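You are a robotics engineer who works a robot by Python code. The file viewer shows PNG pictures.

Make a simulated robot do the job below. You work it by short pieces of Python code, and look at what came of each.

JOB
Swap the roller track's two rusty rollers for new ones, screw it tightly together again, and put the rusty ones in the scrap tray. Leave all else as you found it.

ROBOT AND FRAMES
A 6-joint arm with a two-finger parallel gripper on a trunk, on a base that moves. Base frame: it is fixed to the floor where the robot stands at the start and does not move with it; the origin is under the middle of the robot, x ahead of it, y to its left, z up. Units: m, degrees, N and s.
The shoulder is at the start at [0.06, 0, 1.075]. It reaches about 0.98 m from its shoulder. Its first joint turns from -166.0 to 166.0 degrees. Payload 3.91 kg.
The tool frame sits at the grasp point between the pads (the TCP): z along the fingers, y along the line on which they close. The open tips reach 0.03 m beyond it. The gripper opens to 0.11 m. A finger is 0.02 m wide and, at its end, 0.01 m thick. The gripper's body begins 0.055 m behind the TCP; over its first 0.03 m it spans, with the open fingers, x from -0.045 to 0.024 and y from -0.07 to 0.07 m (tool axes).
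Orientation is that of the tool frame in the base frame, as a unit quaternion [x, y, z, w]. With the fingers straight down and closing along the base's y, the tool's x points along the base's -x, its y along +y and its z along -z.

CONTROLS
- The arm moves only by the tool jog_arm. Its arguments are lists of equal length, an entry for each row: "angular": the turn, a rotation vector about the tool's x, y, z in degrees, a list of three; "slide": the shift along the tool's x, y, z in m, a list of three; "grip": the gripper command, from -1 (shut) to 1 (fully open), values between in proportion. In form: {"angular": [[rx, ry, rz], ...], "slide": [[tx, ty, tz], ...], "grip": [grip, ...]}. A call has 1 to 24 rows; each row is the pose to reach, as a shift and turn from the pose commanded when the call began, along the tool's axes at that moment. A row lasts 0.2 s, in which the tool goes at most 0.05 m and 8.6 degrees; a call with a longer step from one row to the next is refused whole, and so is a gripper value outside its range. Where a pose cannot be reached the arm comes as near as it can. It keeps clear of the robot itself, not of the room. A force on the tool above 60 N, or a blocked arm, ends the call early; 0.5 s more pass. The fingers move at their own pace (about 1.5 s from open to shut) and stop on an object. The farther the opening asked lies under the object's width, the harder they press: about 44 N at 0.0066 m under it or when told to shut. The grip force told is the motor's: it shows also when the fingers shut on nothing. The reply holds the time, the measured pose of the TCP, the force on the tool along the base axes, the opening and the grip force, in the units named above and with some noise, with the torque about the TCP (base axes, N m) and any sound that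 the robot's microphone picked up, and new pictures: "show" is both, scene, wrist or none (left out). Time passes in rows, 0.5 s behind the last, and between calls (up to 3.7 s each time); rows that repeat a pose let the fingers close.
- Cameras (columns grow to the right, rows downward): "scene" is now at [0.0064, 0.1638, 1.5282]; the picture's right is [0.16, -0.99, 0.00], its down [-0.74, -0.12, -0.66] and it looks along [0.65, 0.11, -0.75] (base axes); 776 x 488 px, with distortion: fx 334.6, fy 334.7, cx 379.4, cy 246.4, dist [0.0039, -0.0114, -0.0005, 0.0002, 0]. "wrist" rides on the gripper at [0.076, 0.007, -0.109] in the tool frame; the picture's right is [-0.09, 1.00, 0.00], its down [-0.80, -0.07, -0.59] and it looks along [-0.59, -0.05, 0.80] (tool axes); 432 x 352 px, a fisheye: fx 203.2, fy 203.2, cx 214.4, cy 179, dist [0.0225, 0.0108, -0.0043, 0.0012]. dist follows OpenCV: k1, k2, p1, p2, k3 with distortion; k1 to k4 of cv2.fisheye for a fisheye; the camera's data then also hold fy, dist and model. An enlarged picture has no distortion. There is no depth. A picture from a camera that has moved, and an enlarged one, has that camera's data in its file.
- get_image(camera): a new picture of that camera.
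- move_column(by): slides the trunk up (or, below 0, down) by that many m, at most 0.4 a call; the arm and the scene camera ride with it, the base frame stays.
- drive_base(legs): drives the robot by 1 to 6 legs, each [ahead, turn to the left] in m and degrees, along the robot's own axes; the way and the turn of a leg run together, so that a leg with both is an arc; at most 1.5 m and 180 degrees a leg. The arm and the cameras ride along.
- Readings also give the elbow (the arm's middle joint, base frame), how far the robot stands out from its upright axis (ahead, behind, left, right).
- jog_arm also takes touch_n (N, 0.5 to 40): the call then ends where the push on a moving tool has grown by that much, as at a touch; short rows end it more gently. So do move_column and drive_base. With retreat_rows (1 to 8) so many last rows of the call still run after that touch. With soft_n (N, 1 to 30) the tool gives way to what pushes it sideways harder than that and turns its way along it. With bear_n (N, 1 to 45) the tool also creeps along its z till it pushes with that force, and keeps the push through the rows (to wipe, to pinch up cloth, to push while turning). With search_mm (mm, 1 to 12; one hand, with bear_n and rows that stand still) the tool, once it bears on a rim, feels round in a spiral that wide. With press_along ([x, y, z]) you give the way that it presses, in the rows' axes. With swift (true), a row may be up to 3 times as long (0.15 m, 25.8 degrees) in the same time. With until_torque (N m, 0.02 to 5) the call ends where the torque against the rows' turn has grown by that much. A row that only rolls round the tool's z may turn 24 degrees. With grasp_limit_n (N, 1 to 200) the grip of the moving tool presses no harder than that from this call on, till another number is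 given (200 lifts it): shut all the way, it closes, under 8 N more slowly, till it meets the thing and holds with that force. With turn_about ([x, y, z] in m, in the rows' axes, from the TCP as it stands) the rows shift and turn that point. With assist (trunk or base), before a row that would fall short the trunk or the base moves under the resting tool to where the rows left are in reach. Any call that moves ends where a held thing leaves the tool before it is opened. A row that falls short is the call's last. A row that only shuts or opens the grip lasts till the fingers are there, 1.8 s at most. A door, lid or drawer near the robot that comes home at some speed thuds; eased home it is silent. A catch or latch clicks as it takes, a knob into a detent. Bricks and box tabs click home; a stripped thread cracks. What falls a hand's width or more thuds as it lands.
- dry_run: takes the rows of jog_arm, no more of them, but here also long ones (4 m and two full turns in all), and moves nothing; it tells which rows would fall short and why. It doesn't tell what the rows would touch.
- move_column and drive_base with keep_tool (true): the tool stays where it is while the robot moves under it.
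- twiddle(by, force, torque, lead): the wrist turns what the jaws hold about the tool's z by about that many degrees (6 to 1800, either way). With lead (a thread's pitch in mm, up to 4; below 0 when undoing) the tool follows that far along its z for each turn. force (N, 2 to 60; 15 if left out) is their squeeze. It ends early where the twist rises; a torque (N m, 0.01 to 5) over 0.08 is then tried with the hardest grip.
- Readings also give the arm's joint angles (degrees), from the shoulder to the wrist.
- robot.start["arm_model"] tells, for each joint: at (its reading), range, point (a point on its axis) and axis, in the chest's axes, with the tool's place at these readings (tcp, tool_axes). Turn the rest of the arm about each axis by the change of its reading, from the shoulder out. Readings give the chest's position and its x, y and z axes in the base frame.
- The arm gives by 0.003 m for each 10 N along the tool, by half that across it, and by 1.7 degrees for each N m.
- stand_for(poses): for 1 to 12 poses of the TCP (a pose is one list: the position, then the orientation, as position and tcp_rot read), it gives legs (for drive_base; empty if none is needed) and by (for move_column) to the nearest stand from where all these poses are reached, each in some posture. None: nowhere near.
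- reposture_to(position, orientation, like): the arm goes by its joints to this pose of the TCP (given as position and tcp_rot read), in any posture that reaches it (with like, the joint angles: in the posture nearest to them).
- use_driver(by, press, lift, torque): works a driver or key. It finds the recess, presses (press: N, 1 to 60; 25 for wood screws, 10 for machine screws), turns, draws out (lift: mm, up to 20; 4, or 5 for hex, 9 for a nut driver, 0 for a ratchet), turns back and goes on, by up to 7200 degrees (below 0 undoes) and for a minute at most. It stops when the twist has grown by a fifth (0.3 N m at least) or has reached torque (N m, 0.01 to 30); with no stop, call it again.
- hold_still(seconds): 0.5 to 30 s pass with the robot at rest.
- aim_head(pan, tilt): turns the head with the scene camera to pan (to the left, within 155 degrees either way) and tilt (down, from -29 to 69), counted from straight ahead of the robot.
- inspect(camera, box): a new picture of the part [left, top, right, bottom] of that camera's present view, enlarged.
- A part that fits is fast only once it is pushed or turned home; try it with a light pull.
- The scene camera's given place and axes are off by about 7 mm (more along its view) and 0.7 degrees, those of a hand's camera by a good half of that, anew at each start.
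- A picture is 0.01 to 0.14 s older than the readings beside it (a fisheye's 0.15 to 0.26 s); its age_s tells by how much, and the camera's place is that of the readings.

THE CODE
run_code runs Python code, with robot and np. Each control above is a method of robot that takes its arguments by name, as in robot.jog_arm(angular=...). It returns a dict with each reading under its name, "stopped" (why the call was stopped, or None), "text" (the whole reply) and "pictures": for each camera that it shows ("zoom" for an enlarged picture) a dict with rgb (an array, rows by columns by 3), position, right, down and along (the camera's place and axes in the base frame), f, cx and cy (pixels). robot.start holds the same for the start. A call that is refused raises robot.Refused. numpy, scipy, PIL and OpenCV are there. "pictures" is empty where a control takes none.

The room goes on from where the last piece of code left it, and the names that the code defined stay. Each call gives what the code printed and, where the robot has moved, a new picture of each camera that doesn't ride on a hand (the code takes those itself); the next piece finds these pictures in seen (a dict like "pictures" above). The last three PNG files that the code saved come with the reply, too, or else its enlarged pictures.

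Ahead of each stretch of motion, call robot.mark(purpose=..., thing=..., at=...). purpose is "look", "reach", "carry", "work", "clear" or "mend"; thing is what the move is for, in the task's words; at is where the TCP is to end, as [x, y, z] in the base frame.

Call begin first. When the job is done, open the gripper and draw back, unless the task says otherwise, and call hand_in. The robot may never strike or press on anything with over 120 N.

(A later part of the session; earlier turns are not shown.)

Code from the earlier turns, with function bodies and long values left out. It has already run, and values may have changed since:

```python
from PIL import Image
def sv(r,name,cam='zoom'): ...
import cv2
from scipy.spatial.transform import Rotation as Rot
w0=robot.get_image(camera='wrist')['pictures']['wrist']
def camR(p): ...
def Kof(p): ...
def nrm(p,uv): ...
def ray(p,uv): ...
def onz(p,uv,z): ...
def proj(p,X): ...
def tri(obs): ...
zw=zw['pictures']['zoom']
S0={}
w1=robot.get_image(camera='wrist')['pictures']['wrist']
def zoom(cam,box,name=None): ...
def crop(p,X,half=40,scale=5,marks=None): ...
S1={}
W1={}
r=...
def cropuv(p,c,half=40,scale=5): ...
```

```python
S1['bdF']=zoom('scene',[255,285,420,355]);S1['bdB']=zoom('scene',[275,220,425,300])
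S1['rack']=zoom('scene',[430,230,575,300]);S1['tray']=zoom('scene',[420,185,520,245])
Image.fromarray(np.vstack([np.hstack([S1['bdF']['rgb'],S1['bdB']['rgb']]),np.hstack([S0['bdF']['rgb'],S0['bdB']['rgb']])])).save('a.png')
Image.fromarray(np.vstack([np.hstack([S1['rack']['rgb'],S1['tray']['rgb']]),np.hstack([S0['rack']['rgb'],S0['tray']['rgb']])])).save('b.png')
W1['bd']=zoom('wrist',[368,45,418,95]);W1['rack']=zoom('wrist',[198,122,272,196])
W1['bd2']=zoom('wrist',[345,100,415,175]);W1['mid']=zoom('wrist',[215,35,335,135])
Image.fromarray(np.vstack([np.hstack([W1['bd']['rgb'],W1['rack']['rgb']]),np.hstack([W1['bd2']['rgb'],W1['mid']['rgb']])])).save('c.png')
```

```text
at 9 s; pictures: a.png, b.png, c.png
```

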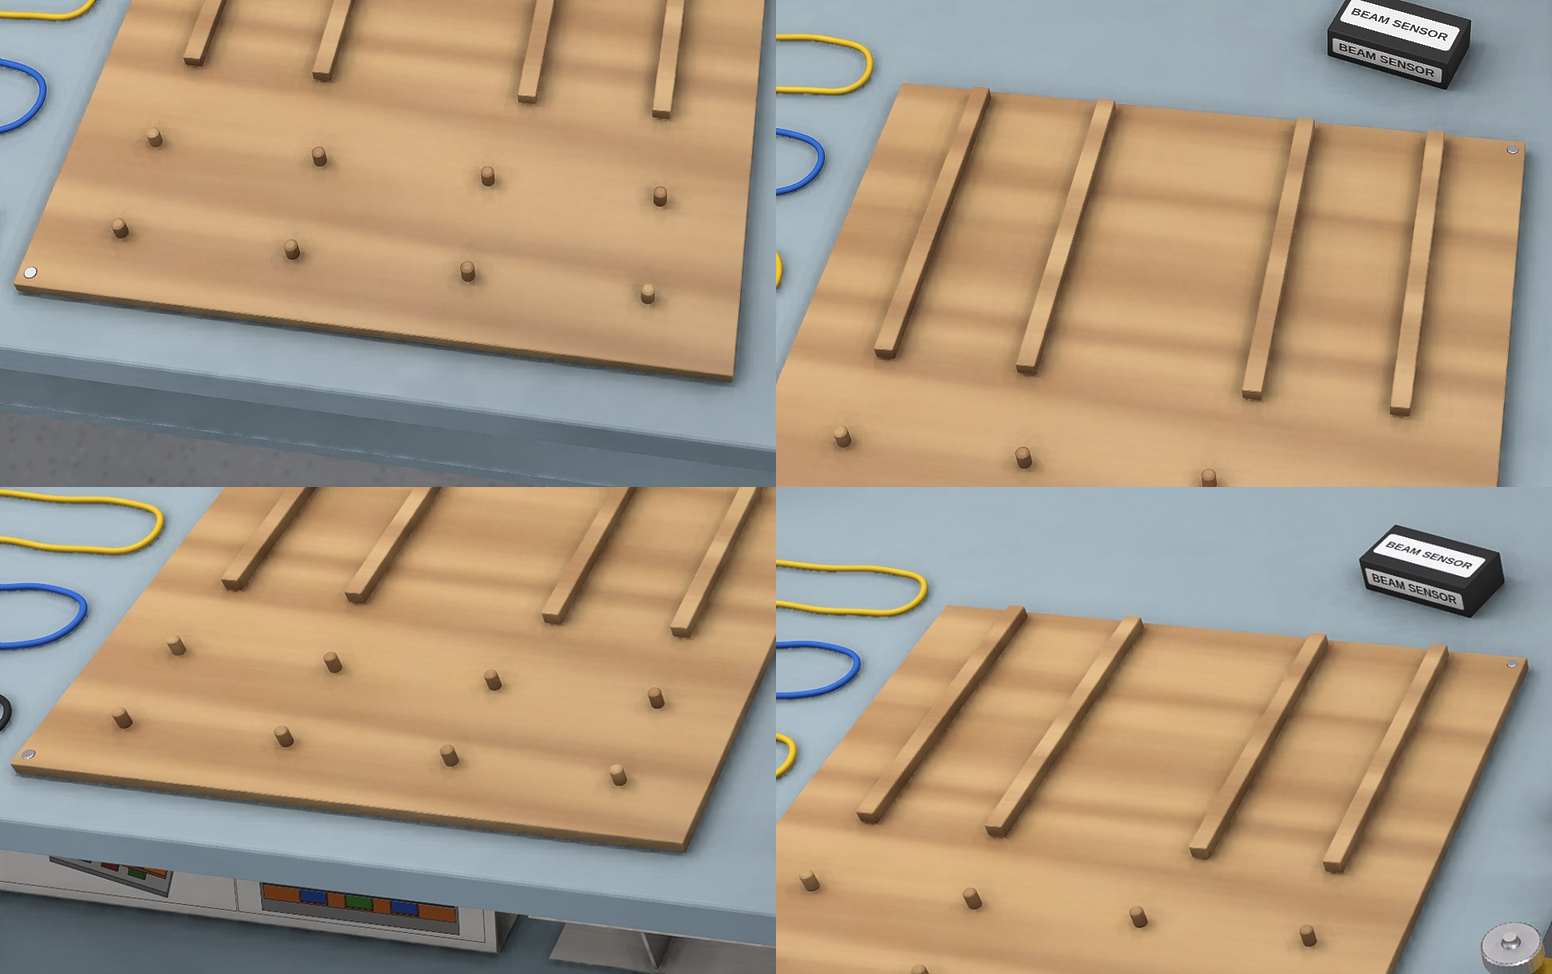

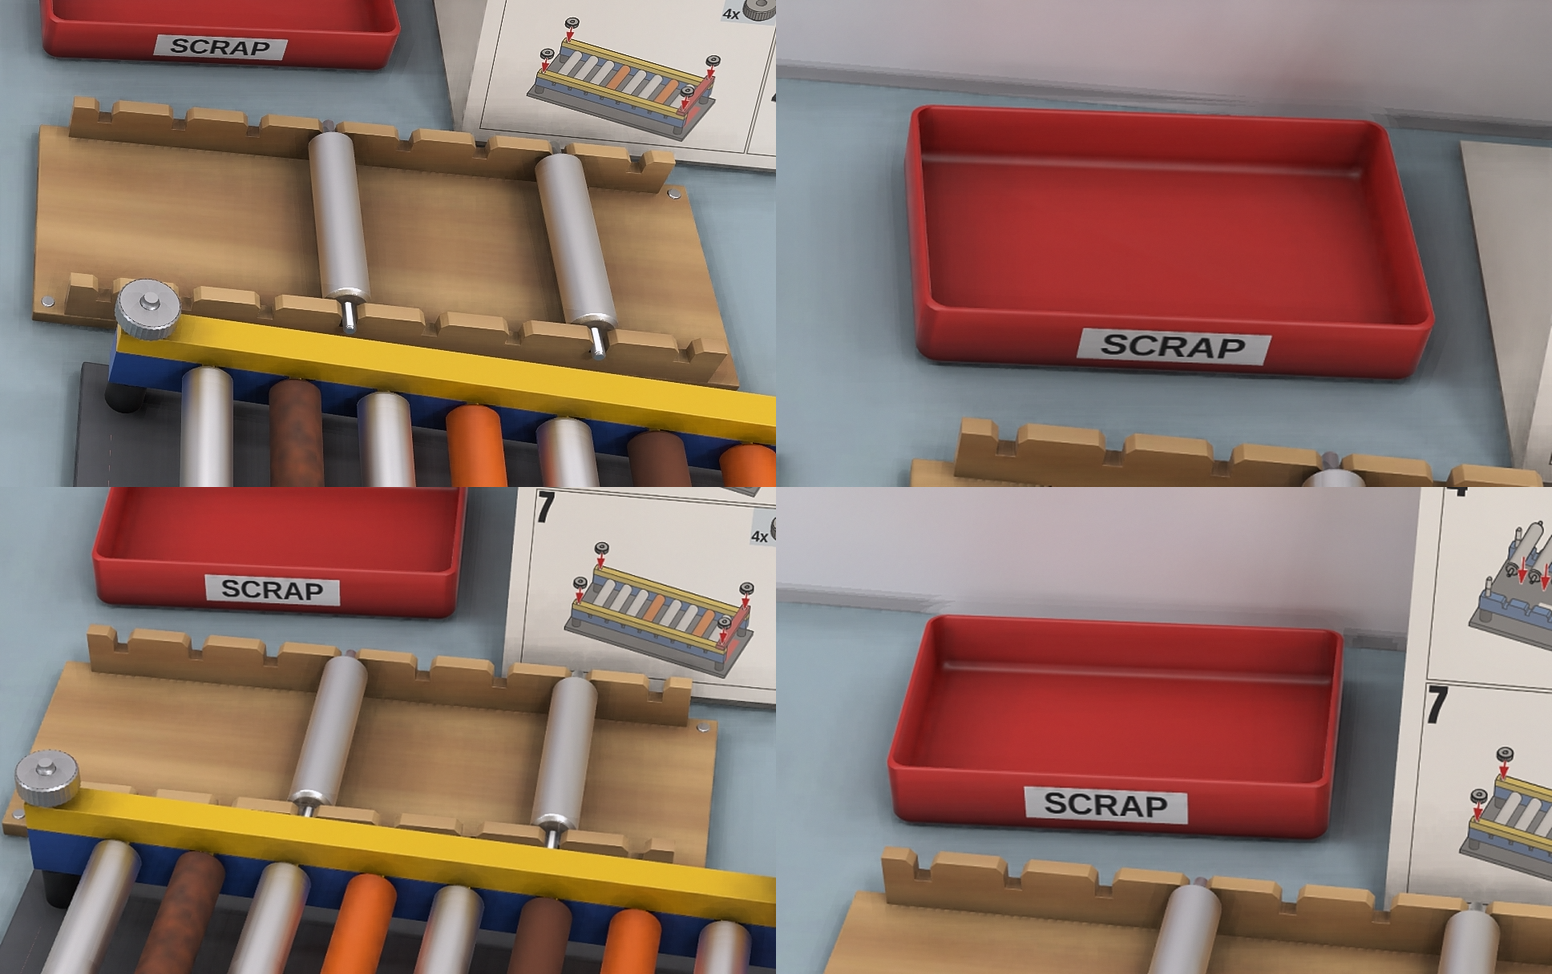

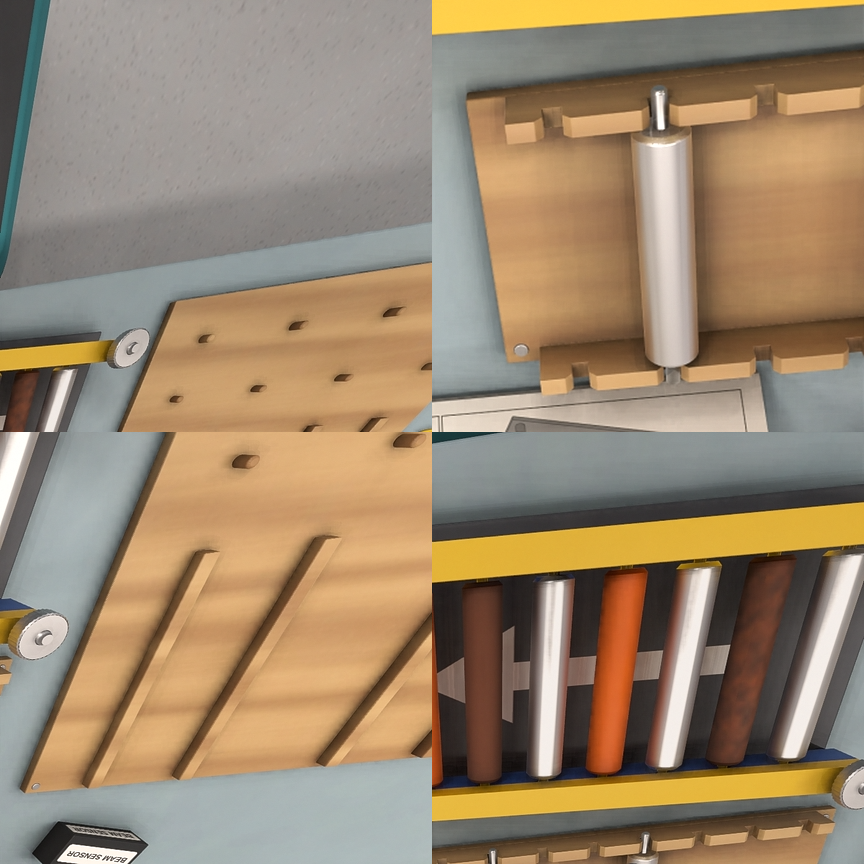

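```python
from scipy.optimize import least_squares
OBS=[]  # (name,cam,pic,uv,sigma_px)
def ob(n,cam,p,uv,s=1.0): OBS.append((n,cam,{k:v for k,v in p.items() if k!='rgb'},np.array(uv,float),s))
for n,p,uv in [('FR',S1['trR'],(520.5,329.3)),('BR',S1['trR'],(441.5,85.1)),('FL',S1['trL'],(189.9,317.9)),('BL',S1['trL'],(198.9,76.9)),
  ('FL',S0['trL'],(180,241)),('BL',S0['trL'],(268,49)),('FR',S0['trR'],(492,272)),('BR',S0['trR'],(512,82)),
  ('pFL',S0['trL'],(152,394)),('pFL',S1['trL'],(114,438)),('pFR',S0['trR'],(506,433)),('pFR',S1['trR'],(471,457)),
  ('rs1',S0['trL'],(243,96)),('rs1',S1['trL'],(101,81)),('rs2',S1['rack'],(674,192)),('rs2',S0['rack'],(703,239)),
  ('bs1',S1['bdF'],(30,271.5)),('bs1',S0['bdF'],(28,266.5)),('bs2',S1['bdB'],(736,149)),('bs2',S0['bdB'],(735.5,176.5)),
  ('bFR',S1['bdF'],(733,376)),('bFR',S0['bdF'],(685,357)),('bFL',S1['bdF'],(14,285)),('bFL',S0['bdF'],(11,278)),
  ('bBL',S1['bdB'],(126,84)),('bBL',S0['bdB'],(171,117)),('bBR',S1['bdB'],(750,142)),('bBR',S0['bdB'],(752,171)),
  ('g1',S1['bdF'],(648,289.5)),('g1',S0['bdF'],(616.5,282)),('g2',S1['bdF'],(467.5,266.5)),('g2',S0['bdF'],(447,263)),
  ('g5',S1['bdF'],(660,191.5)),('g5',S0['bdF'],(655,205)),('g6',S1['bdF'],(487.5,171)),('g6',S0['bdF'],(490.5,187)),
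  ('rib1',S1['bdF'],(662,111)),('rib1',S0['bdF'],(680,142)),('rib2',S1['bdF'],(527,96)),('rib2',S0['bdF'],(551,128)),
  ('rib4',S1['bdF'],(194,59)),('rib4',S0['bdF'],(231,94)),
  ('lab1',S1['tray'],(306,328)),('lab1',S0['tray'],(248,300)),('lab2',S1['tray'],(496,336)),('lab2',S0['tray'],(412,306))]:
    ob(n,'s',p,uv)
for n,p,uv in [('FR',W1['FR'],(226,242)),('BR',W1['BR'],(217,238)),('FL',W1['FL'],(201,239)),('BL',W1['BL'],(198,249)),('pFL',W1['FL'],(88,186)),('rs1',W1['BL'],(89,315)),
  ('rs2',W1['rack'],(89,350)),('bs2',W1['bd2'],(36,354)),('bFR',W1['FL'],(337,85)),('g5',W1['FL'],(351,409)),('rib1',W1['bd2'],(209,119)),('rib2',W1['bd2'],(331,104))]:
    ob(n,'w',p,uv,1.2)
for n,uv in [('FR',(137.5,159)),('FL',(419,142.5)),('BL',(336,219.5)),('pFR',(85,116)),('pFL',(369,103))]: ob(n,'w',zw,uv,1.2)
CAL={'s':np.zeros(6),'w':np.zeros(6)}
def corr(p,c):
    if isinstance(c,str): c=CAL[c]
    R=camR(p); U,_,Vt=np.linalg.svd(R); R=U@Vt
    R2=R@Rot.from_rotvec(c[3:]).as_matrix(); q=dict(p)
    q['position']=np.array(p['position'])+R@c[:3]; q['right'],q['down'],q['along']=R2.T
    return q
SAME=[('FR','BR'),('FL','BL'),('pFL','pFR'),('rs1','rs2'),('bs1','bs2'),('bFR','bFL'),('bFR','bBL'),('bFR','bBR'),('g1','g2'),('g1','g5'),('g1','g6'),('rib1','rib2'),('rib1','rib4'),('lab1','lab2')]
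PTS={}; KNOWN={}
def ba(verbose=True):
    names=sorted({o[0] for o in OBS})
    X0=[PTS[n] if n in PTS else tri([(corr(o[2],o[1]),o[3]) for o in OBS if o[0]==n])[0] for n in names]
    ix={n:i for i,n in enumerate(names)}
    def f(x):
        cal={'s':x[:6],'w':x[6:12]}; X=x[12:].reshape(-1,3); r=[]
        for n,c,p,uv,s in OBS:
            q=corr(p,cal[c]); o,d=ray(q,uv); v=X[ix[n]]-o; L=np.linalg.norm(v)
            sig=np.hypot(s/p['f'],0.0003)
            r+=list(np.cross(v/L,d)/sig)
        r+=list(x[:3]/[.004,.004,.007])+list(x[3:6]/np.radians(.5))+list(x[6:9]/.0025)+list(x[9:12]/np.radians(.3))
        r+=[(X[ix[a]][2]-X[ix[b]][2])/0.0003 for a,b in SAME if a in ix and b in ix]
        for n,(v,s) in KNOWN.items(): r+=list((X[ix[n]]-v)/s)
        return np.array(r)
    s=least_squares(f,np.r_[CAL['s'],CAL['w'],np.ravel(X0)],loss='soft_l1',f_scale=2,x_scale=0.001)
    CAL['s'],CAL['w']=s.x[:6],s.x[6:12]
    C=np.sqrt(np.diag(np.linalg.inv(s.jac.T@s.jac)))
    for n in names: PTS[n]=s.x[12:].reshape(-1,3)[ix[n]]
    print('cost',s.cost,'cal s',s.x[:3]*1e3,np.degrees(s.x[3:6]),'w',s.x[6:9]*1e3,np.degrees(s.x[9:12]),'sd w',C[6:9]*1e3,np.degrees(C[9:12]))
    if verbose:
        for n in names: print(n,PTS[n],(C[12:].reshape(-1,3)[ix[n]]*1e3).round(1))
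    rr=np.linalg.norm(s.fun[:3*len(OBS)].reshape(-1,3),axis=1)
    print('worst',[(OBS[i][0],OBS[i][1],i,round(rr[i],1)) for i in np.argsort(-rr)[:6]])
ba()
```

```text
cost 18.097360560695257 cal s [-1.9649  0.0612 19.0785] [-0.0884 -0.7536  0.2392] w [-0.9662  0.0463 -1.3804] [-0.1498  0.1391  0.0724] sd w [2.2174 2.192  2.5926] [0.1842 0.1504 0.0949]
BL [0.7331 0.4397 0.8825] [2.6 2.4 2.5]
BR [0.7221 0.1096 0.8922] [2.6 2.4 2.6]
FL [0.6092 0.4434 0.8825] [2.6 2.4 2.5]
FR [0.598  0.1137 0.8922] [2.6 2.4 2.6]
bBL [0.9016 0.8943 0.802 ] [3.  2.5 2.7]
bBR [0.9056 0.5343 0.802 ] [3.1 2.4 2.7]
bFL [0.5715 0.8899 0.802 ] [2.7 2.7 2.7]
bFR [0.5759 0.5308 0.8019] [2.7 2.4 2.7]
bs1 [0.5789 0.884  0.8037] [2.7 2.8 2.9]
bs2 [0.8976 0.5415 0.8037] [3.1 2.4 2.9]
g1 [0.6095 0.5761 0.8119] [2.8 2.4 2.7]
g2 [0.6087 0.666  0.8119] [2.8 2.5 2.7]
g5 [0.6647 0.5767 0.8119] [2.8 2.4 2.7]
g6 [0.6639 0.6667 0.8119] [2.8 2.5 2.7]
lab1 [0.9633 0.4247 0.8186] [2.9 2.4 2.9]
lab2 [0.9691 0.3545 0.8186] [2.9 2.4 2.9]
pFL [0.5921 0.4636 0.8028] [2.7 2.4 2.6]
pFR [0.5805 0.0948 0.8028] [2.8 2.5 2.6]
rib1 [0.715  0.5817 0.8094] [2.8 2.4 2.8]
rib2 [0.7143 0.6549 0.8094] [2.8 2.5 2.8]
rib4 [0.7126 0.841  0.8094] [2.8 2.6 2.8]
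rs1 [0.7834 0.476  0.805 ] [2.7 2.5 2.7]
rs2 [0.8983 0.1618 0.805 ] [3.  2.5 2.7]
worst [('FR', 'w', np.int64(58), np.float64(2.6)), ('pFR', 'w', np.int64(61), np.float64(1.9)), ('FL', 'w', np.int64(59), np.float64(1.3)), ('BL', 's', np.int64(5), np.float64(1.2)), ('BL', 'w', np.int64(60), np.float64(1.1)), ('bBL', 's', np.int64(25), np.float64(1.0))]
at 9 s; pictures: none, as the robot has not moved
```

```python
def T(obs): 
    X,e=tri([(corr(p,c),uv) for c,p,uv in obs]); return X,np.round(np.array(e)*1e3,1)
def Z(c,p,uv,z): return onz(corr(p,c),uv,z)
print('yellow front top-front corner R',T([('s',S1['trR'],(473,390)),('s',S0['trR'],(503,335))]))
print('red top FRcorner',T([('s',S1['trR'],(516,376)),('s',S0['trR'],(504,320))]))
print('red top FLcorner',T([('s',S1['trR'],(472,371)),('s',S0['trR'],(463,316))]))
print('yellow FL top',T([('s',S1['trL'],(153,353)),('s',S0['trL'],(161,287))]))
print('yellow FL bottom',T([('s',S1['trL'],(151,373)),('s',S0['trL'],(165,307))]))
print('blue FL bottom',T([('s',S1['trL'],(146,396)),('s',S0['trL'],(171,342))]))
print('blue FR bottom',T([('s',S1['trR'],(468,413)),('s',S0['trR'],(498,381))]))
ux=(PTS['BL']-PTS['FL']+PTS['BR']-PTS['FR']);ux[2]=0;ux/=np.linalg.norm(ux)
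uy=(PTS['FL']-PTS['FR']+PTS['BL']-PTS['BR']);uy[2]=0;uy/=np.linalg.norm(uy)
print(ux,uy,np.degrees(np.arctan2(ux[1],ux[0])),np.degrees(np.arctan2(-uy[0],uy[1])))
def circ(c,r,z,n=40): 
    t=np.linspace(0,2*np.pi,n,endpoint=False); return np.c_[c[0]+r*np.cos(t),c[1]+r*np.sin(t),np.full(n,z)]
def over(c,p,Xs,col=(255,0,255),sc=1,img=None):
    a=np.array(Image.fromarray(p['rgb']).resize((p['rgb'].shape[1]*sc,p['rgb'].shape[0]*sc),Image.BICUBIC)) if img is None else img
    for m in proj(corr(p,c),Xs):
        if np.all(np.abs(m)<5000): cv2.circle(a,(int(round((m[0]+.5)*sc-.5)),int(round((m[1]+.5)*sc-.5))),1,col,-1)
    return a
ims=[]
for k in ('FR','BR','FL','BL'):
    P=PTS[k]; ims.append(over('w',W1[k],np.vstack([circ(P,0.015,P[2]-0.003),circ(P,0.015,P[2]-0.015),circ(P,0.003,P[2],12)])))
Image.fromarray(np.vstack([np.hstack(ims[::2]),np.hstack(ims[1::2])])).save('a.png')
Xs=np.vstack([np.vstack([circ(P,0.015,P[2]-0.003),circ(P,0.015,P[2]-0.015)]) for P in [PTS[k] for k in ('FR','BR','FL','BL')]])
Image.fromarray(np.hstack([over('s',S0['trL'],Xs,sc=2)[:800,200:700],over('s',S0['trR'],Xs,sc=2)[:800,750:1250]])).save('b.png')
```

```text
yellow front top-front corner R (array([0.5979, 0.1056, 0.8439]), array([5.4, 5.4]))
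red top FRcorner (array([0.5894, 0.1059, 0.8697]), array([1., 1.]))
red top FLcorner (array([0.5889, 0.1238, 0.8698]), array([1., 1.]))
yellow FL top (array([0.6054, 0.4546, 0.8574]), array([0.2, 0.2]))
yellow FL bottom (array([0.6017, 0.4537, 0.8483]), array([0.9, 0.9]))
blue FL bottom (array([0.6004, 0.4534, 0.8286]), array([0.3, 0.3]))
blue FR bottom (array([0.5918, 0.1027, 0.8249]), array([0.9, 0.9]))
[ 0.9995 -0.0318  0.    ] [0.0338 0.9994 0.    ] -1.8200290231828888 -1.9349519174011351
at 9 s; pictures: a.png, b.png
```

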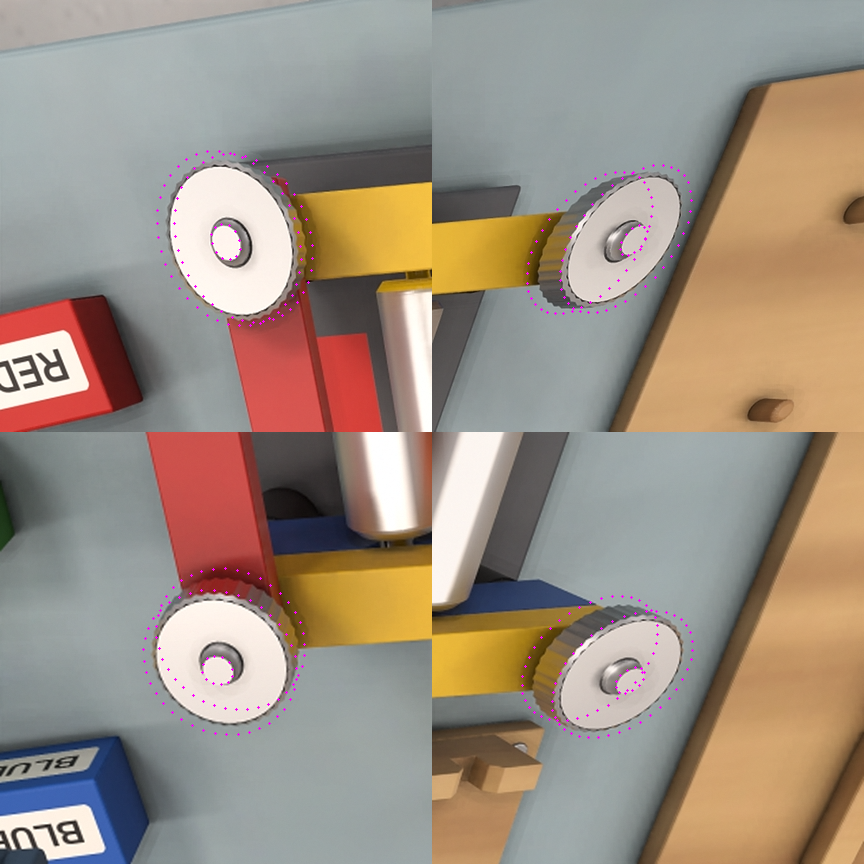

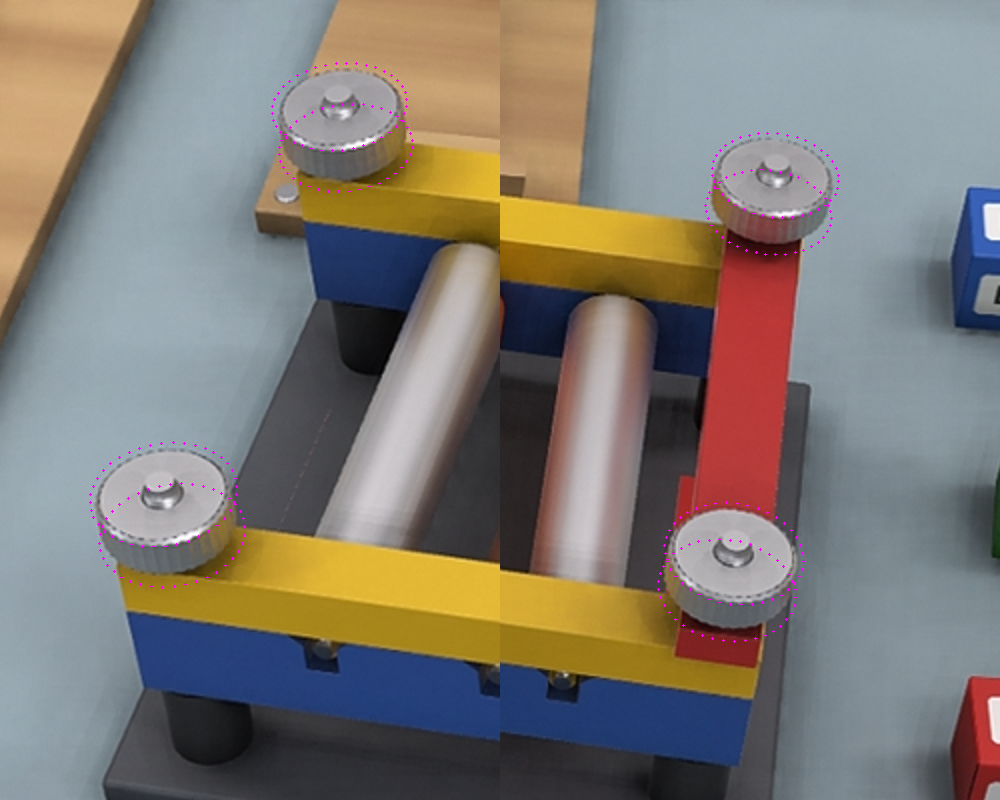

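```python
from scipy.spatial.transform import Slerp
R_DOWN=Rot.from_quat([0,1,0,0])
def RY(yaw,tilt=0.): return Rot.from_euler('y',-tilt,degrees=True)*Rot.from_euler('z',yaw,degrees=True)*R_DOWN
def orth(R):
    U,_,Vt=np.linalg.svd(R); return U@Vt
MR=R_DOWN.as_matrix().T@orth(camR(w0)); MP=R_DOWN.as_matrix().T@(w0['position']-np.array([0.4608,-0.1792,1.0814]))
def pose_of(p):
    R=orth(camR(p))@MR.T; return np.array(p['position'])-R@MP,Rot.from_matrix(R)
def wpic(): return robot.get_image(camera='wrist')['pictures']['wrist']
def pose(): return pose_of(wpic())
def ypr(R):
    M=(R*R_DOWN.inv()); z=R.apply([0,0,1]); y=R.apply([0,1,0])
    return np.round([np.degrees(np.arctan2(-y[0],y[1])),np.degrees(z[0]),np.degrees(z[1])],2)
def G(w): return float(np.clip(w/0.055-1,-1,1))
GRIP=[1.0]; LOG=[]
def rep(r,tag=''):
    P,R=pose(); LOG.append((P,R,r.get('position'),r.get('tcp_rot')))
    extra=[l for l in r['text'].split('\n') if not l.startswith(('time','position','tcp_rot','ft_force','moment','finger_gap','gripper_force','joint','elbow','trunk','robot x','stands','chest','head'))]
    print(tag,'t',r['time'],'P',P,'rd',r['position'],'ypr',ypr(R),'F',r['ft_force'],'M',r['moment'],'gap',r['finger_gap'],r['gripper_force'],'stop',r['stopped'],extra,'J',r['joint angles'])
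    return P,R
def plan(wps,v=0.04,w=7.5,blend=0.03,start=None,acc=0.018,vend=None):
    """wps: list of (pos,Rot or None,grip or None). Smooth path with rounded corners."""
    P0,R0=start or pose(); Ps=[P0];Rs=[R0];Gs=[GRIP[0]]
    for p,R,g in wps:
        Ps.append(np.array(p,float));Rs.append(Rs[-1] if R is None else R);Gs.append(Gs[-1] if g is None else g)
    Ps=np.array(Ps); rv=np.array([(R0.inv()*R).as_rotvec() for R in Rs])
    # length in a joint metric
    L=[max(np.linalg.norm(Ps[i+1]-Ps[i]),np.degrees((Rs[i].inv()*Rs[i+1]).magnitude())/w*v,1e-5) for i in range(len(wps))]
    s=np.r_[0,np.cumsum(L)]; Y=np.c_[Ps,rv,Gs]
    lin=lambda t:np.array([np.interp(t,s,Y[:,k]) for k in range(7)])
    def at(t):
        for i in range(1,len(s)-1):
            b=min(blend,L[i-1]*0.49,L[i]*0.49)
            if abs(t-s[i])<b:
                u=(t-s[i]+b)/(2*b); return (1-u)**2*lin(s[i]-b)+2*u*(1-u)*Y[i]+u*u*lin(s[i]+b)
        return lin(t)
    tot=s[-1]; n=1
    while True:
        k=np.arange(n); st=np.minimum(np.minimum((k+0.7)*acc,(n-k-0.4)*acc*0.6),v)
        if st.sum()>=tot: break
        n+=1
    ts=np.cumsum(st)*tot/st.sum(); rows=np.array([at(t) for t in ts])
    return dict(slide=R0.inv().apply(rows[:,:3]-P0).tolist(),angular=np.degrees(rows[:,3:6]).tolist(),grip=np.clip(rows[:,6],-1,1).tolist())
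def go(wps,tag='',hold=0,v=0.04,w=7.5,blend=0.03,start=None,acc=0.018,**kw):
    a=plan(wps,v,w,blend,start,acc)
    for _ in range(hold):
        for k in a: a[k].append(a[k][-1])
    if len(a['grip'])>24:
        print('too long',len(a['grip'])); raise RuntimeError('rows')
    r=robot.jog_arm(**a,**kw); GRIP[0]=a['grip'][-1]; rep(r,tag+'(%d)'%len(a['grip'])); return r
def wz(X,half=22,name=None,p=None):
    p=p or wpic(); c=proj(corr(p,'w'),X)[0]
    c=np.clip(c,[half,half],[432-half,352-half])
    return zoom('wrist',[c[0]-half,c[1]-half,c[0]+half,c[1]+half],name)
YAW=-1.9
print(MP,pose()[0],ypr(pose()[1]))
P=PTS['FR']
robot.mark(purpose='reach',thing='front right thumb nut',at=(P+[0,0,0.013]).tolist())
r=go([(P+[0.0,0.0,0.10],RY(YAW),G(0.05)),(P+[0,0,0.055],None,G(0.045))],'above FR')
W2={'full':wpic()}
W2['FR']=wz(PTS['FR'],30);W2['BR']=wz(PTS['BR'],25)
W2['tips']=zoom('wrist',[150,100,280,230])
Image.fromarray(W2['full']['rgb']).resize((864,704),Image.LANCZOS).save('a.png')
Image.fromarray(np.hstack([over('w',W2['FR'],circ(PTS['FR'],.003,PTS['FR'][2],12)),over('w',W2['BR'],circ(PTS['BR'],.003,PTS['BR'][2],12)),W2['tips']['rgb']])).save('b.png')
```

```text
[ 0.0765  0.0073 -0.1088] [0.681  0.1858 1.0829] [-1.04  0.02  0.04]
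above FR(8) t 11.5 P [0.5961 0.1146 0.9462] rd [0.5964, 0.1152, 0.945] ypr [-2.    0.07  0.2 ] F [-1.1, 1.1, 0.3] M [0.06, 0.0, -0.01] gap 0.0451 0.0 stop None [] J [38.6, 20.0, 0.0, 126.7, 0.5, 33.4, -38.0]
at 12 s; pictures: scene, a.png, b.png
```

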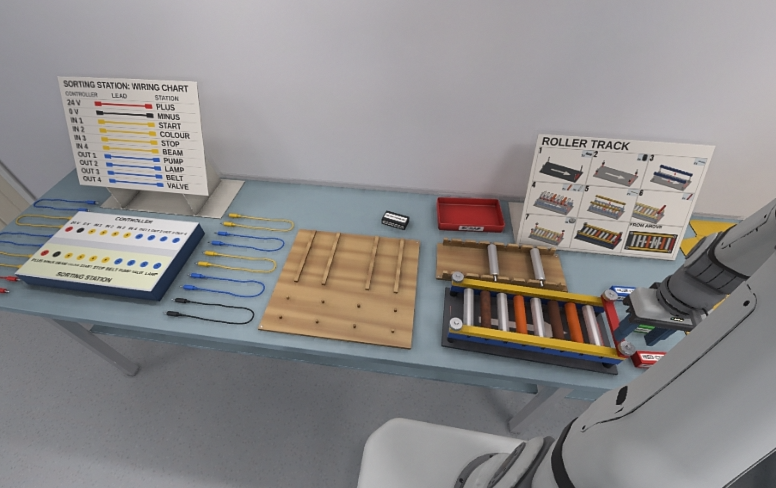

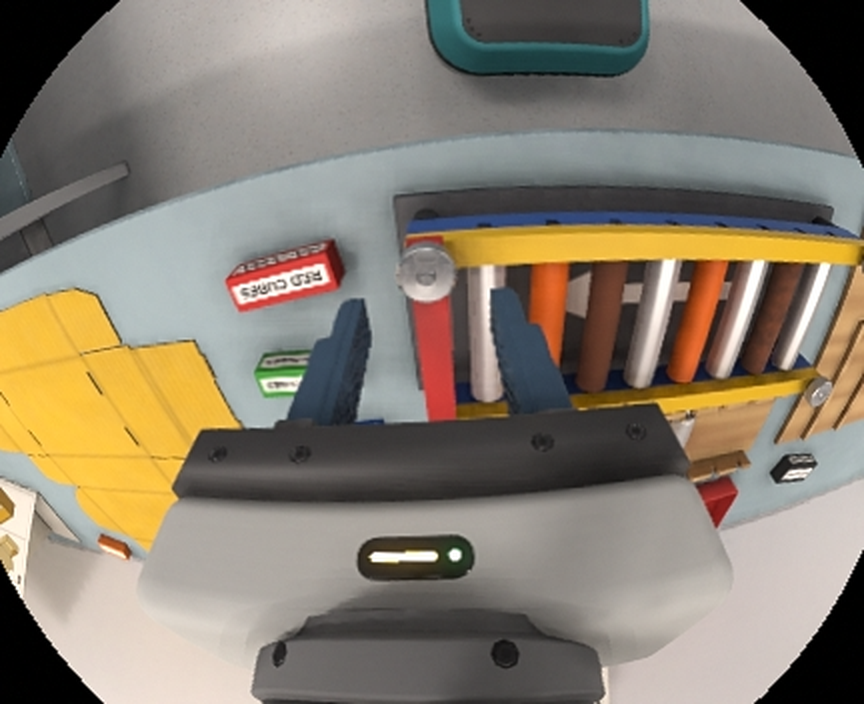

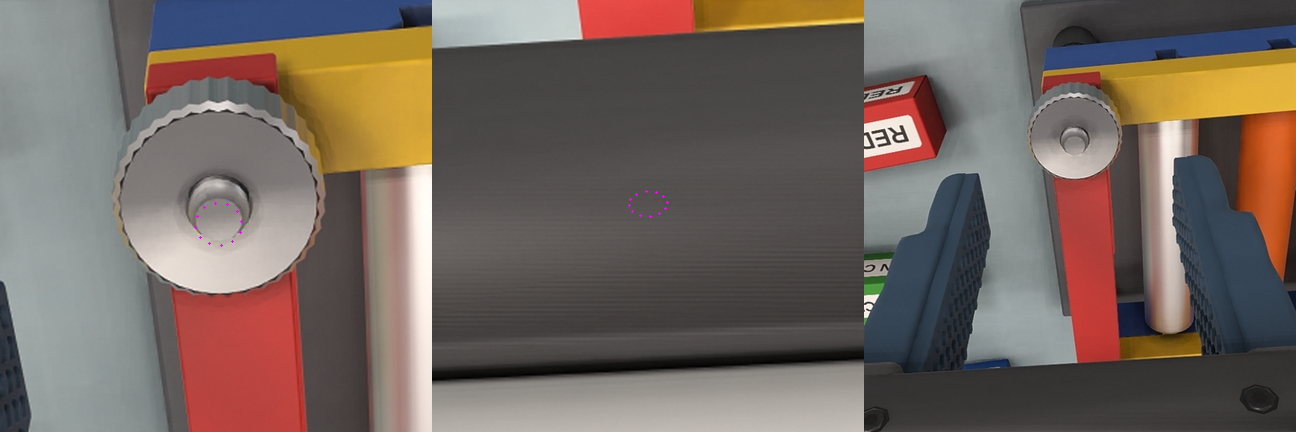

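```python
print(pose()[0],ypr(pose()[1]))
r=robot.hold_still(seconds=0.5); rep(r); print(r['tcp_rot'])
P,R=pose()
tp=zoom('wrist',[155,130,205,180]); tq=zoom('wrist',[230,125,280,175])
g=0.0451/2
pts=np.array([[sx*0.01,sy*(g+dy),0.03] for sx in(-1,0,1) for sy in(-1,1) for dy in(0,0.01)]+[[0.01,sy*g,z] for sy in(-1,1) for z in(0.02,0.01,0,-0.01)])
Xs=P+R.apply(pts)
Image.fromarray(np.hstack([over('w',tp,Xs,sc=2),over('w',tq,Xs,sc=2)])).save('a.png')
```

```text
[0.5961 0.1146 0.9462] [-2.    0.07  0.2 ]
 t 12.0 P [0.5963 0.1145 0.9461] rd [0.5965, 0.1152, 0.945] ypr [-2.    0.06  0.2 ] F [0.2, -0.4, 0.2] M [0.02, 0.04, 0.02] gap 0.0451 0.1 stop None ['mean force: [-0.09, -0.13, 0.22]'] J [38.6, 20.0, 0.0, 126.7, 0.5, 33.4, -38.0]
[0.019, 1.0, 0.003, 0.001]
at 12 s; pictures: scene, a.png
```

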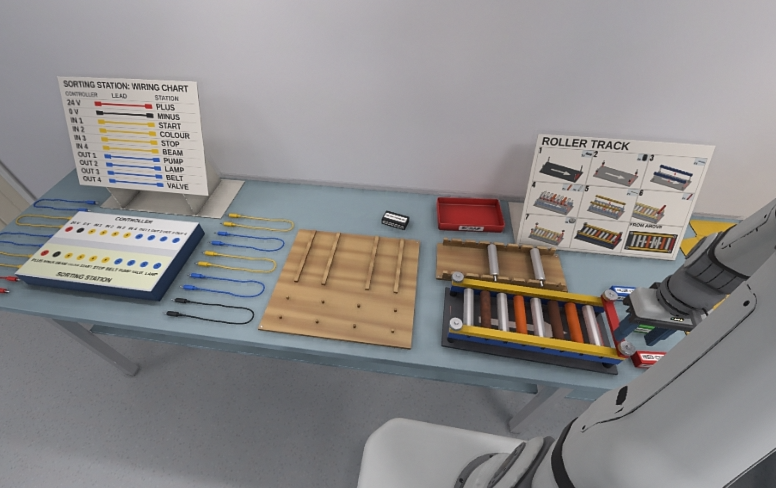

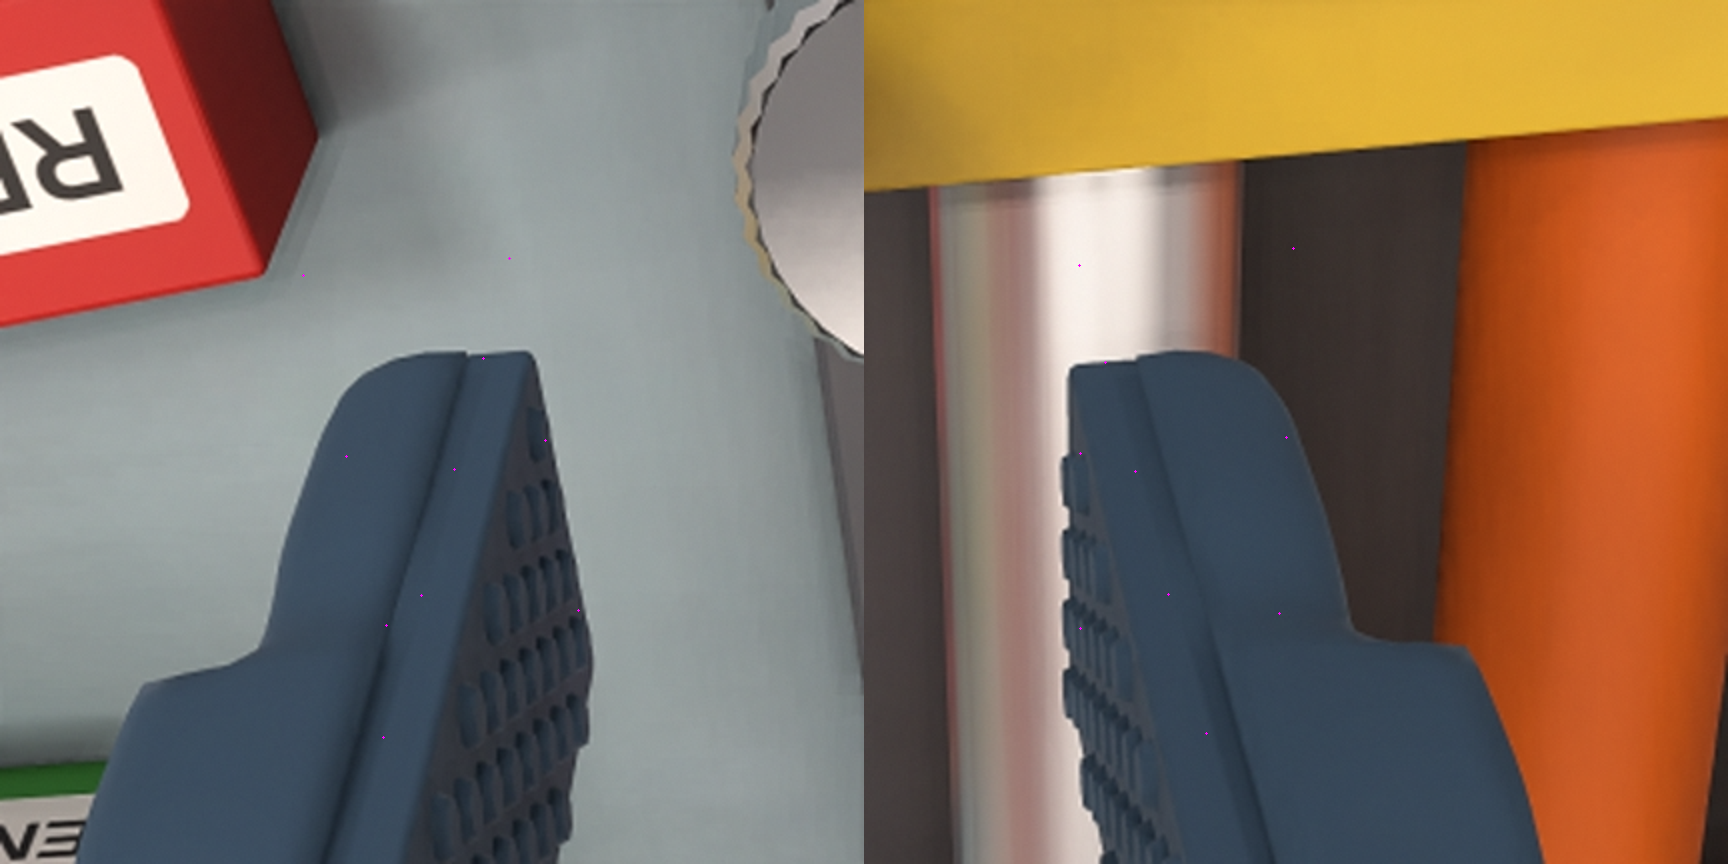

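```python
sz=zoom('scene',[595,300,675,365])
pts=np.array([[sx*0.01,sy*g,z] for sx in(-1,0,1) for sy in(-1,1) for z in(0.03,0.02,0.01)]+[[sx*0.01,(g+0.01),0.03] for sx in(-1,0,1)])
a=over('s',sz,P+R.apply(pts),sc=2,col=(255,255,0)); a=over('s',sz,circ(PTS['FR'],.003,PTS['FR'][2],12),sc=2,img=a)
Image.fromarray(a).save('a.png')
Image.fromarray(np.hstack([cropuv(w1,(146,158),12,24),cropuv(w1,(285,148),12,24)])).save('b.png')
Image.fromarray(np.hstack([cropuv(W2['full'],(180,155),12,24),cropuv(W2['full'],(250,150),12,24)])).save('c.png')
```

```text
at 12 s; pictures: a.png, b.png, c.png
```

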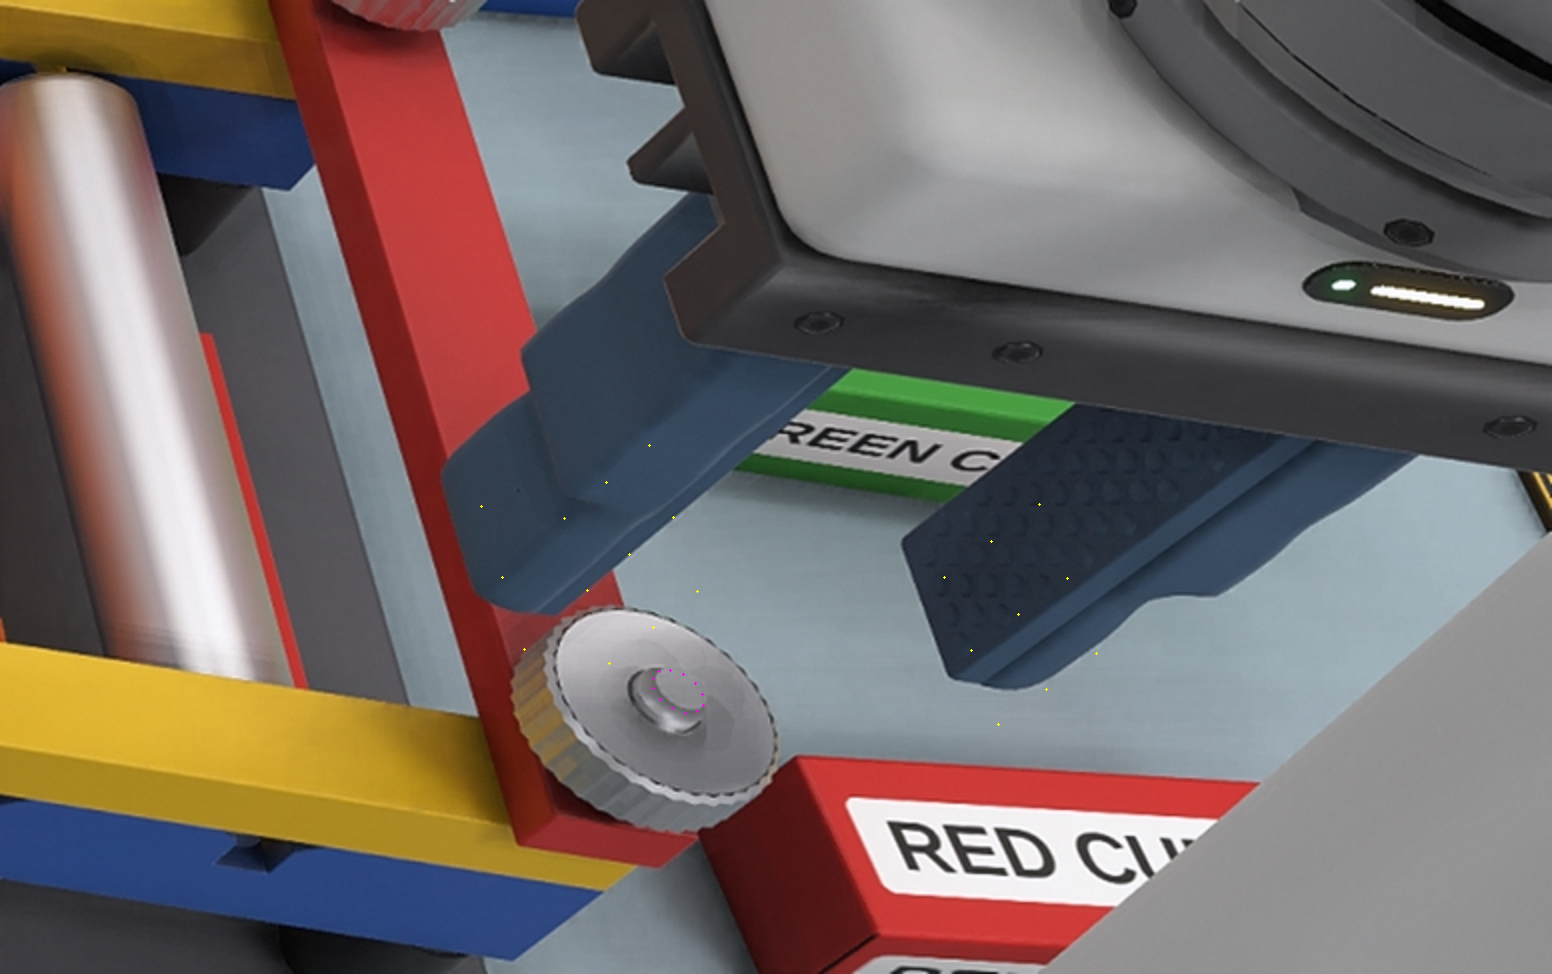

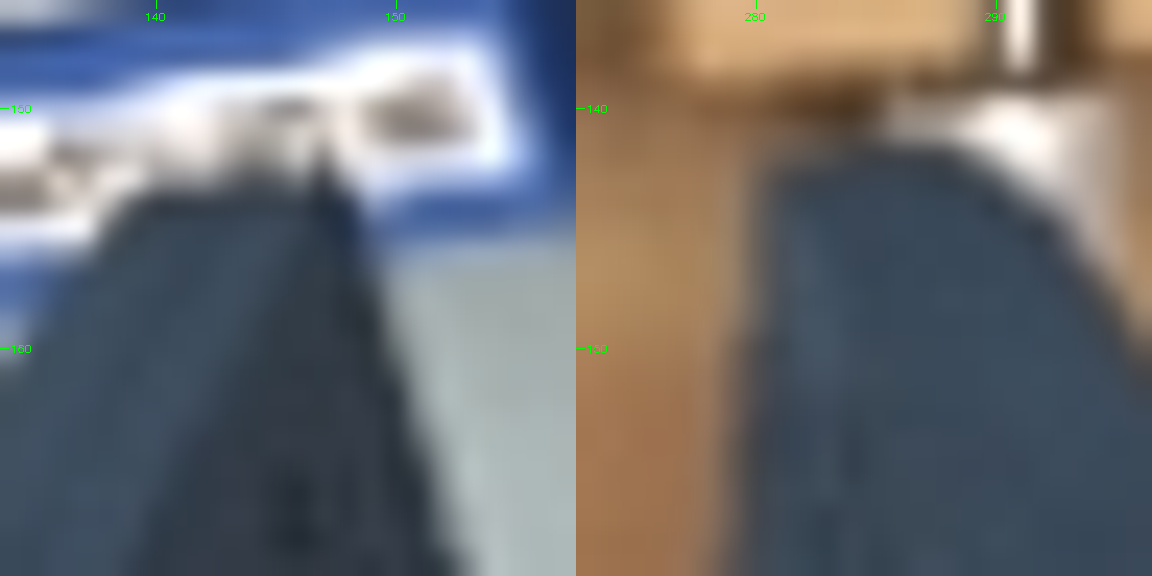

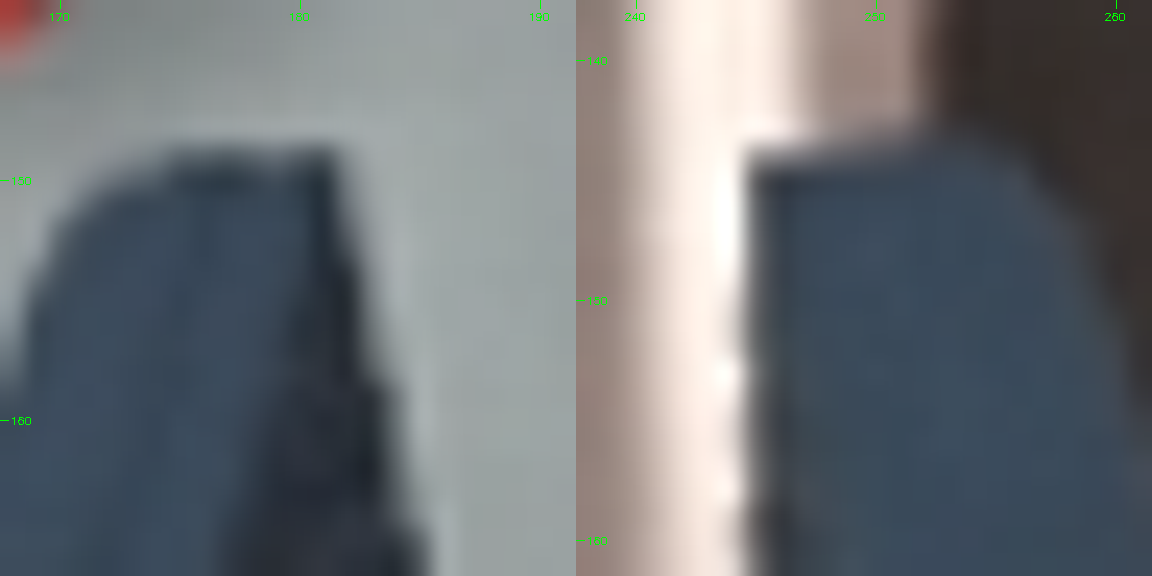

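```python
ob('FR','w',W2['FR'],(219,219.5)); ob('FR','s',sz,(680/2,689/2))
ob('pFR','w',W2['tips'],(1022-864,2),2)
TOBS=[] # cam,pic,uv,toolpose,(sx,sy,halfgap)
def tob(c,p,uv,PR,sx,sy,g,s=1.5): TOBS.append((c,{k:v for k,v in p.items() if k!='rgb'},np.array(uv,float),PR,sx,sy,g,s))
PR=pose_of(tp)
tob('w',tp,(533/2,352/2),PR,1,-1,g);tob('w',tp,(591/2,660/2),PR,-1,-1,g,6)
tob('w',tq,(206/2,367/2),PR,1,1,g)
tob('s',sz,(902/2,543/2),PR,-1,-1,g);tob('s',sz,(951/2,679/2),PR,1,-1,g)
tob('w',w1,(147.3,153.3),pose_of(w1),1,-1,0.0552,0.4);tob('w',w1,(280.3,142.3),pose_of(w1),1,1,0.0552,0.4)
FIN=np.array([0.0095,0.0005,0.03])
def ba(verbose=True):
    global FIN
    names=sorted({o[0] for o in OBS})
    X0=[PTS[n] if n in PTS else tri([(corr(o[2],o[1]),o[3]) for o in OBS if o[0]==n])[0] for n in names]
    ix={n:i for i,n in enumerate(names)}
    def pre(p,uv):
        n=nrm(p,uv)[0]; d=np.r_[n,1]; return orth(camR(p)),np.array(p['position']),d/np.linalg.norm(d)
    A=[pre(o[2],o[3]) for o in OBS]; B=[pre(o[1],o[2]) for o in TOBS]
    def f(x):
        cal={'s':(x[:3],Rot.from_rotvec(x[3:6]).as_matrix()),'w':(x[6:9],Rot.from_rotvec(x[9:12]).as_matrix())}; fin=x[12:15]; X=x[15:].reshape(-1,3); r=[]
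        for (n,c,p,uv,s),(R,o,d) in zip(OBS,A):
            v=X[ix[n]]-o-R@cal[c][0]; L=np.linalg.norm(v)
            sig=np.hypot(s/p['f'],0.0003) if c=='s' else np.hypot(s/p['f'],0.0003/L)
            r+=list(np.cross(v/L,R@cal[c][1]@d)/sig)
        for (c,p,uv,PR,sx,sy,g,s),(R,o,d) in zip(TOBS,B):
            v=PR[0]+PR[1].apply([sx*fin[0],sy*(g+fin[1]),fin[2]])-o-R@cal[c][0]; L=np.linalg.norm(v)
            r+=list(np.cross(v/L,R@cal[c][1]@d)/np.hypot(s/p['f'],0.0003 if c=='w' else 0.0007))
        r+=list(x[:3]/[.004,.004,.012])+list(x[3:6]/np.radians(.5))+list(x[6:9]/.003)+list(x[9:12]/np.radians(.35))+list((fin-[.0095,.0005,.03])/[.001,.001,.0005])
        r+=[(X[ix[a]][2]-X[ix[b]][2])/0.0003 for a,b in SAME if a in ix and b in ix]
        for n,(v,s) in KNOWN.items(): r+=list((X[ix[n]]-v)/s)
        return np.array(r)
    s=least_squares(f,np.r_[CAL['s'],CAL['w'],FIN,np.ravel(X0)],loss='soft_l1',f_scale=2,x_scale=0.001)
    CAL['s'],CAL['w'],FIN=s.x[:6],s.x[6:12],s.x[12:15]
    C=np.sqrt(np.diag(np.linalg.inv(s.jac.T@s.jac)))
    for n in names: PTS[n]=s.x[15:].reshape(-1,3)[ix[n]]
    print('cost',s.cost,'cal s',s.x[:3]*1e3,np.degrees(s.x[3:6]),'w',s.x[6:9]*1e3,np.degrees(s.x[9:12]),'sd w',C[6:9]*1e3,np.degrees(C[9:12]),'fin',FIN)
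    for n in (names if verbose is True else verbose): print(n,PTS[n],(C[15:].reshape(-1,3)[ix[n]]*1e3).round(1))
    rr=np.linalg.norm(s.fun[:3*(len(OBS)+len(TOBS))].reshape(-1,3),axis=1)
    print('worst',[(OBS[i][0],OBS[i][1],int(i),float(round(rr[i],1))) for i in np.argsort(-rr[:len(OBS)])[:6]],'tool',rr[len(OBS):].round(1))
ba(['FR','BR','FL','BL','g1','bFR'])
```

```text
cost 26.54332596935592 cal s [-3.7006  0.544   8.1179] [-0.1844 -0.8168  0.2879] w [ -1.5972  -1.9506 -10.9274] [0.0613 0.2749 0.0992] sd w [0.3756 0.5573 1.3554] [0.1258 0.1197 0.0696] fin [0.0094 0.0006 0.0301]
FR [0.5895 0.1146 0.8984] [0.7 0.3 1.3]
BR [0.7136 0.1107 0.8985] [0.9 0.5 1.3]
FL [0.6006 0.4448 0.889 ] [0.9 0.6 1.4]
BL [0.7244 0.441  0.889 ] [1.  0.6 1.4]
g1 [0.6005 0.5776 0.8188] [1.1 0.7 1.7]
bFR [0.5669 0.5322 0.8089] [1.  0.7 1.7]
worst [('FR', 'w', 58, 2.5), ('pFR', 'w', 61, 2.0), ('pFR', 'w', 65, 1.8), ('BL', 's', 5, 1.2), ('BL', 'w', 60, 1.2), ('FL', 'w', 59, 1.1)] tool [0.6 0.  1.  0.5 0.4 1.5 1.9]
at 12 s; pictures: none, as the robot has not moved
```

```python
def plan(wps,v=0.04,w=7.5,blend=0.03,start=None,acc=0.018,tail=True):
    P0,R0=start or pose(); Ps=[P0];Rs=[R0];Gs=[GRIP[0]]
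    for p,R,g in wps:
        Ps.append(np.array(p,float));Rs.append(Rs[-1] if R is None else R);Gs.append(Gs[-1] if g is None else g)
    Ps=np.array(Ps); rv=np.array([(R0.inv()*R).as_rotvec() for R in Rs])
    L=[max(np.linalg.norm(Ps[i+1]-Ps[i]),np.degrees((Rs[i].inv()*Rs[i+1]).magnitude())/w*v,1e-5) for i in range(len(wps))]
    s=np.r_[0,np.cumsum(L)]; Y=np.c_[Ps,rv,Gs]
    lin=lambda t:np.array([np.interp(t,s,Y[:,k]) for k in range(7)])
    def at(t):
        for i in range(1,len(s)-1):
            b=min(blend,L[i-1]*0.49,L[i]*0.49)
            if abs(t-s[i])<b:
                u=(t-s[i]+b)/(2*b); return (1-u)**2*lin(s[i]-b)+2*u*(1-u)*Y[i]+u*u*lin(s[i]+b)
        return lin(t)
    tot=s[-1]; n=1
    while True:
        k=np.arange(n); e=(n-k-1); dec=np.where(e==0,0.06,(e-0.45)*0.8)*acc if tail else (e+0.6)*acc*0.6
        st=np.minimum(np.minimum((k+0.7)*acc,dec),v)
        if st.sum()>=tot: break
        n+=1
    ts=np.cumsum(st)*tot/st.sum(); rows=np.array([at(t) for t in ts])
    return dict(slide=R0.inv().apply(rows[:,:3]-P0).tolist(),angular=np.degrees(rows[:,3:6]).tolist(),grip=np.clip(rows[:,6],-1,1).tolist())
P=PTS['FR']
r=go([(P+[0,0,0.036],RY(-47),G(0.045))],'above FR')
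W3={'full':wpic()}
W3['FR']=wz(PTS['FR'],30);W3['p']=wz(PTS['pFR'],25)
Image.fromarray(W3['full']['rgb']).resize((864,704),Image.LANCZOS).save('a.png')
Image.fromarray(np.hstack([over('w',W3['FR'],circ(PTS['FR'],.003,PTS['FR'][2],12),sc=2),over('w',W3['p'],PTS['pFR'],sc=2)])).save('b.png')
```

```text
above FR(10) t 14.5 P [0.5904 0.1123 0.9342] rd [0.5896, 0.1146, 0.9322] ypr [-46.9   -0.23   0.1 ] F [-0.3, 0.1, -0.8] M [0.0, 0.03, -0.01] gap 0.0451 0.1 stop None [] J [39.1, 21.1, 0.0, 127.6, -0.1, 31.6, 6.8]
at 14 s; pictures: scene, a.png, b.png
```

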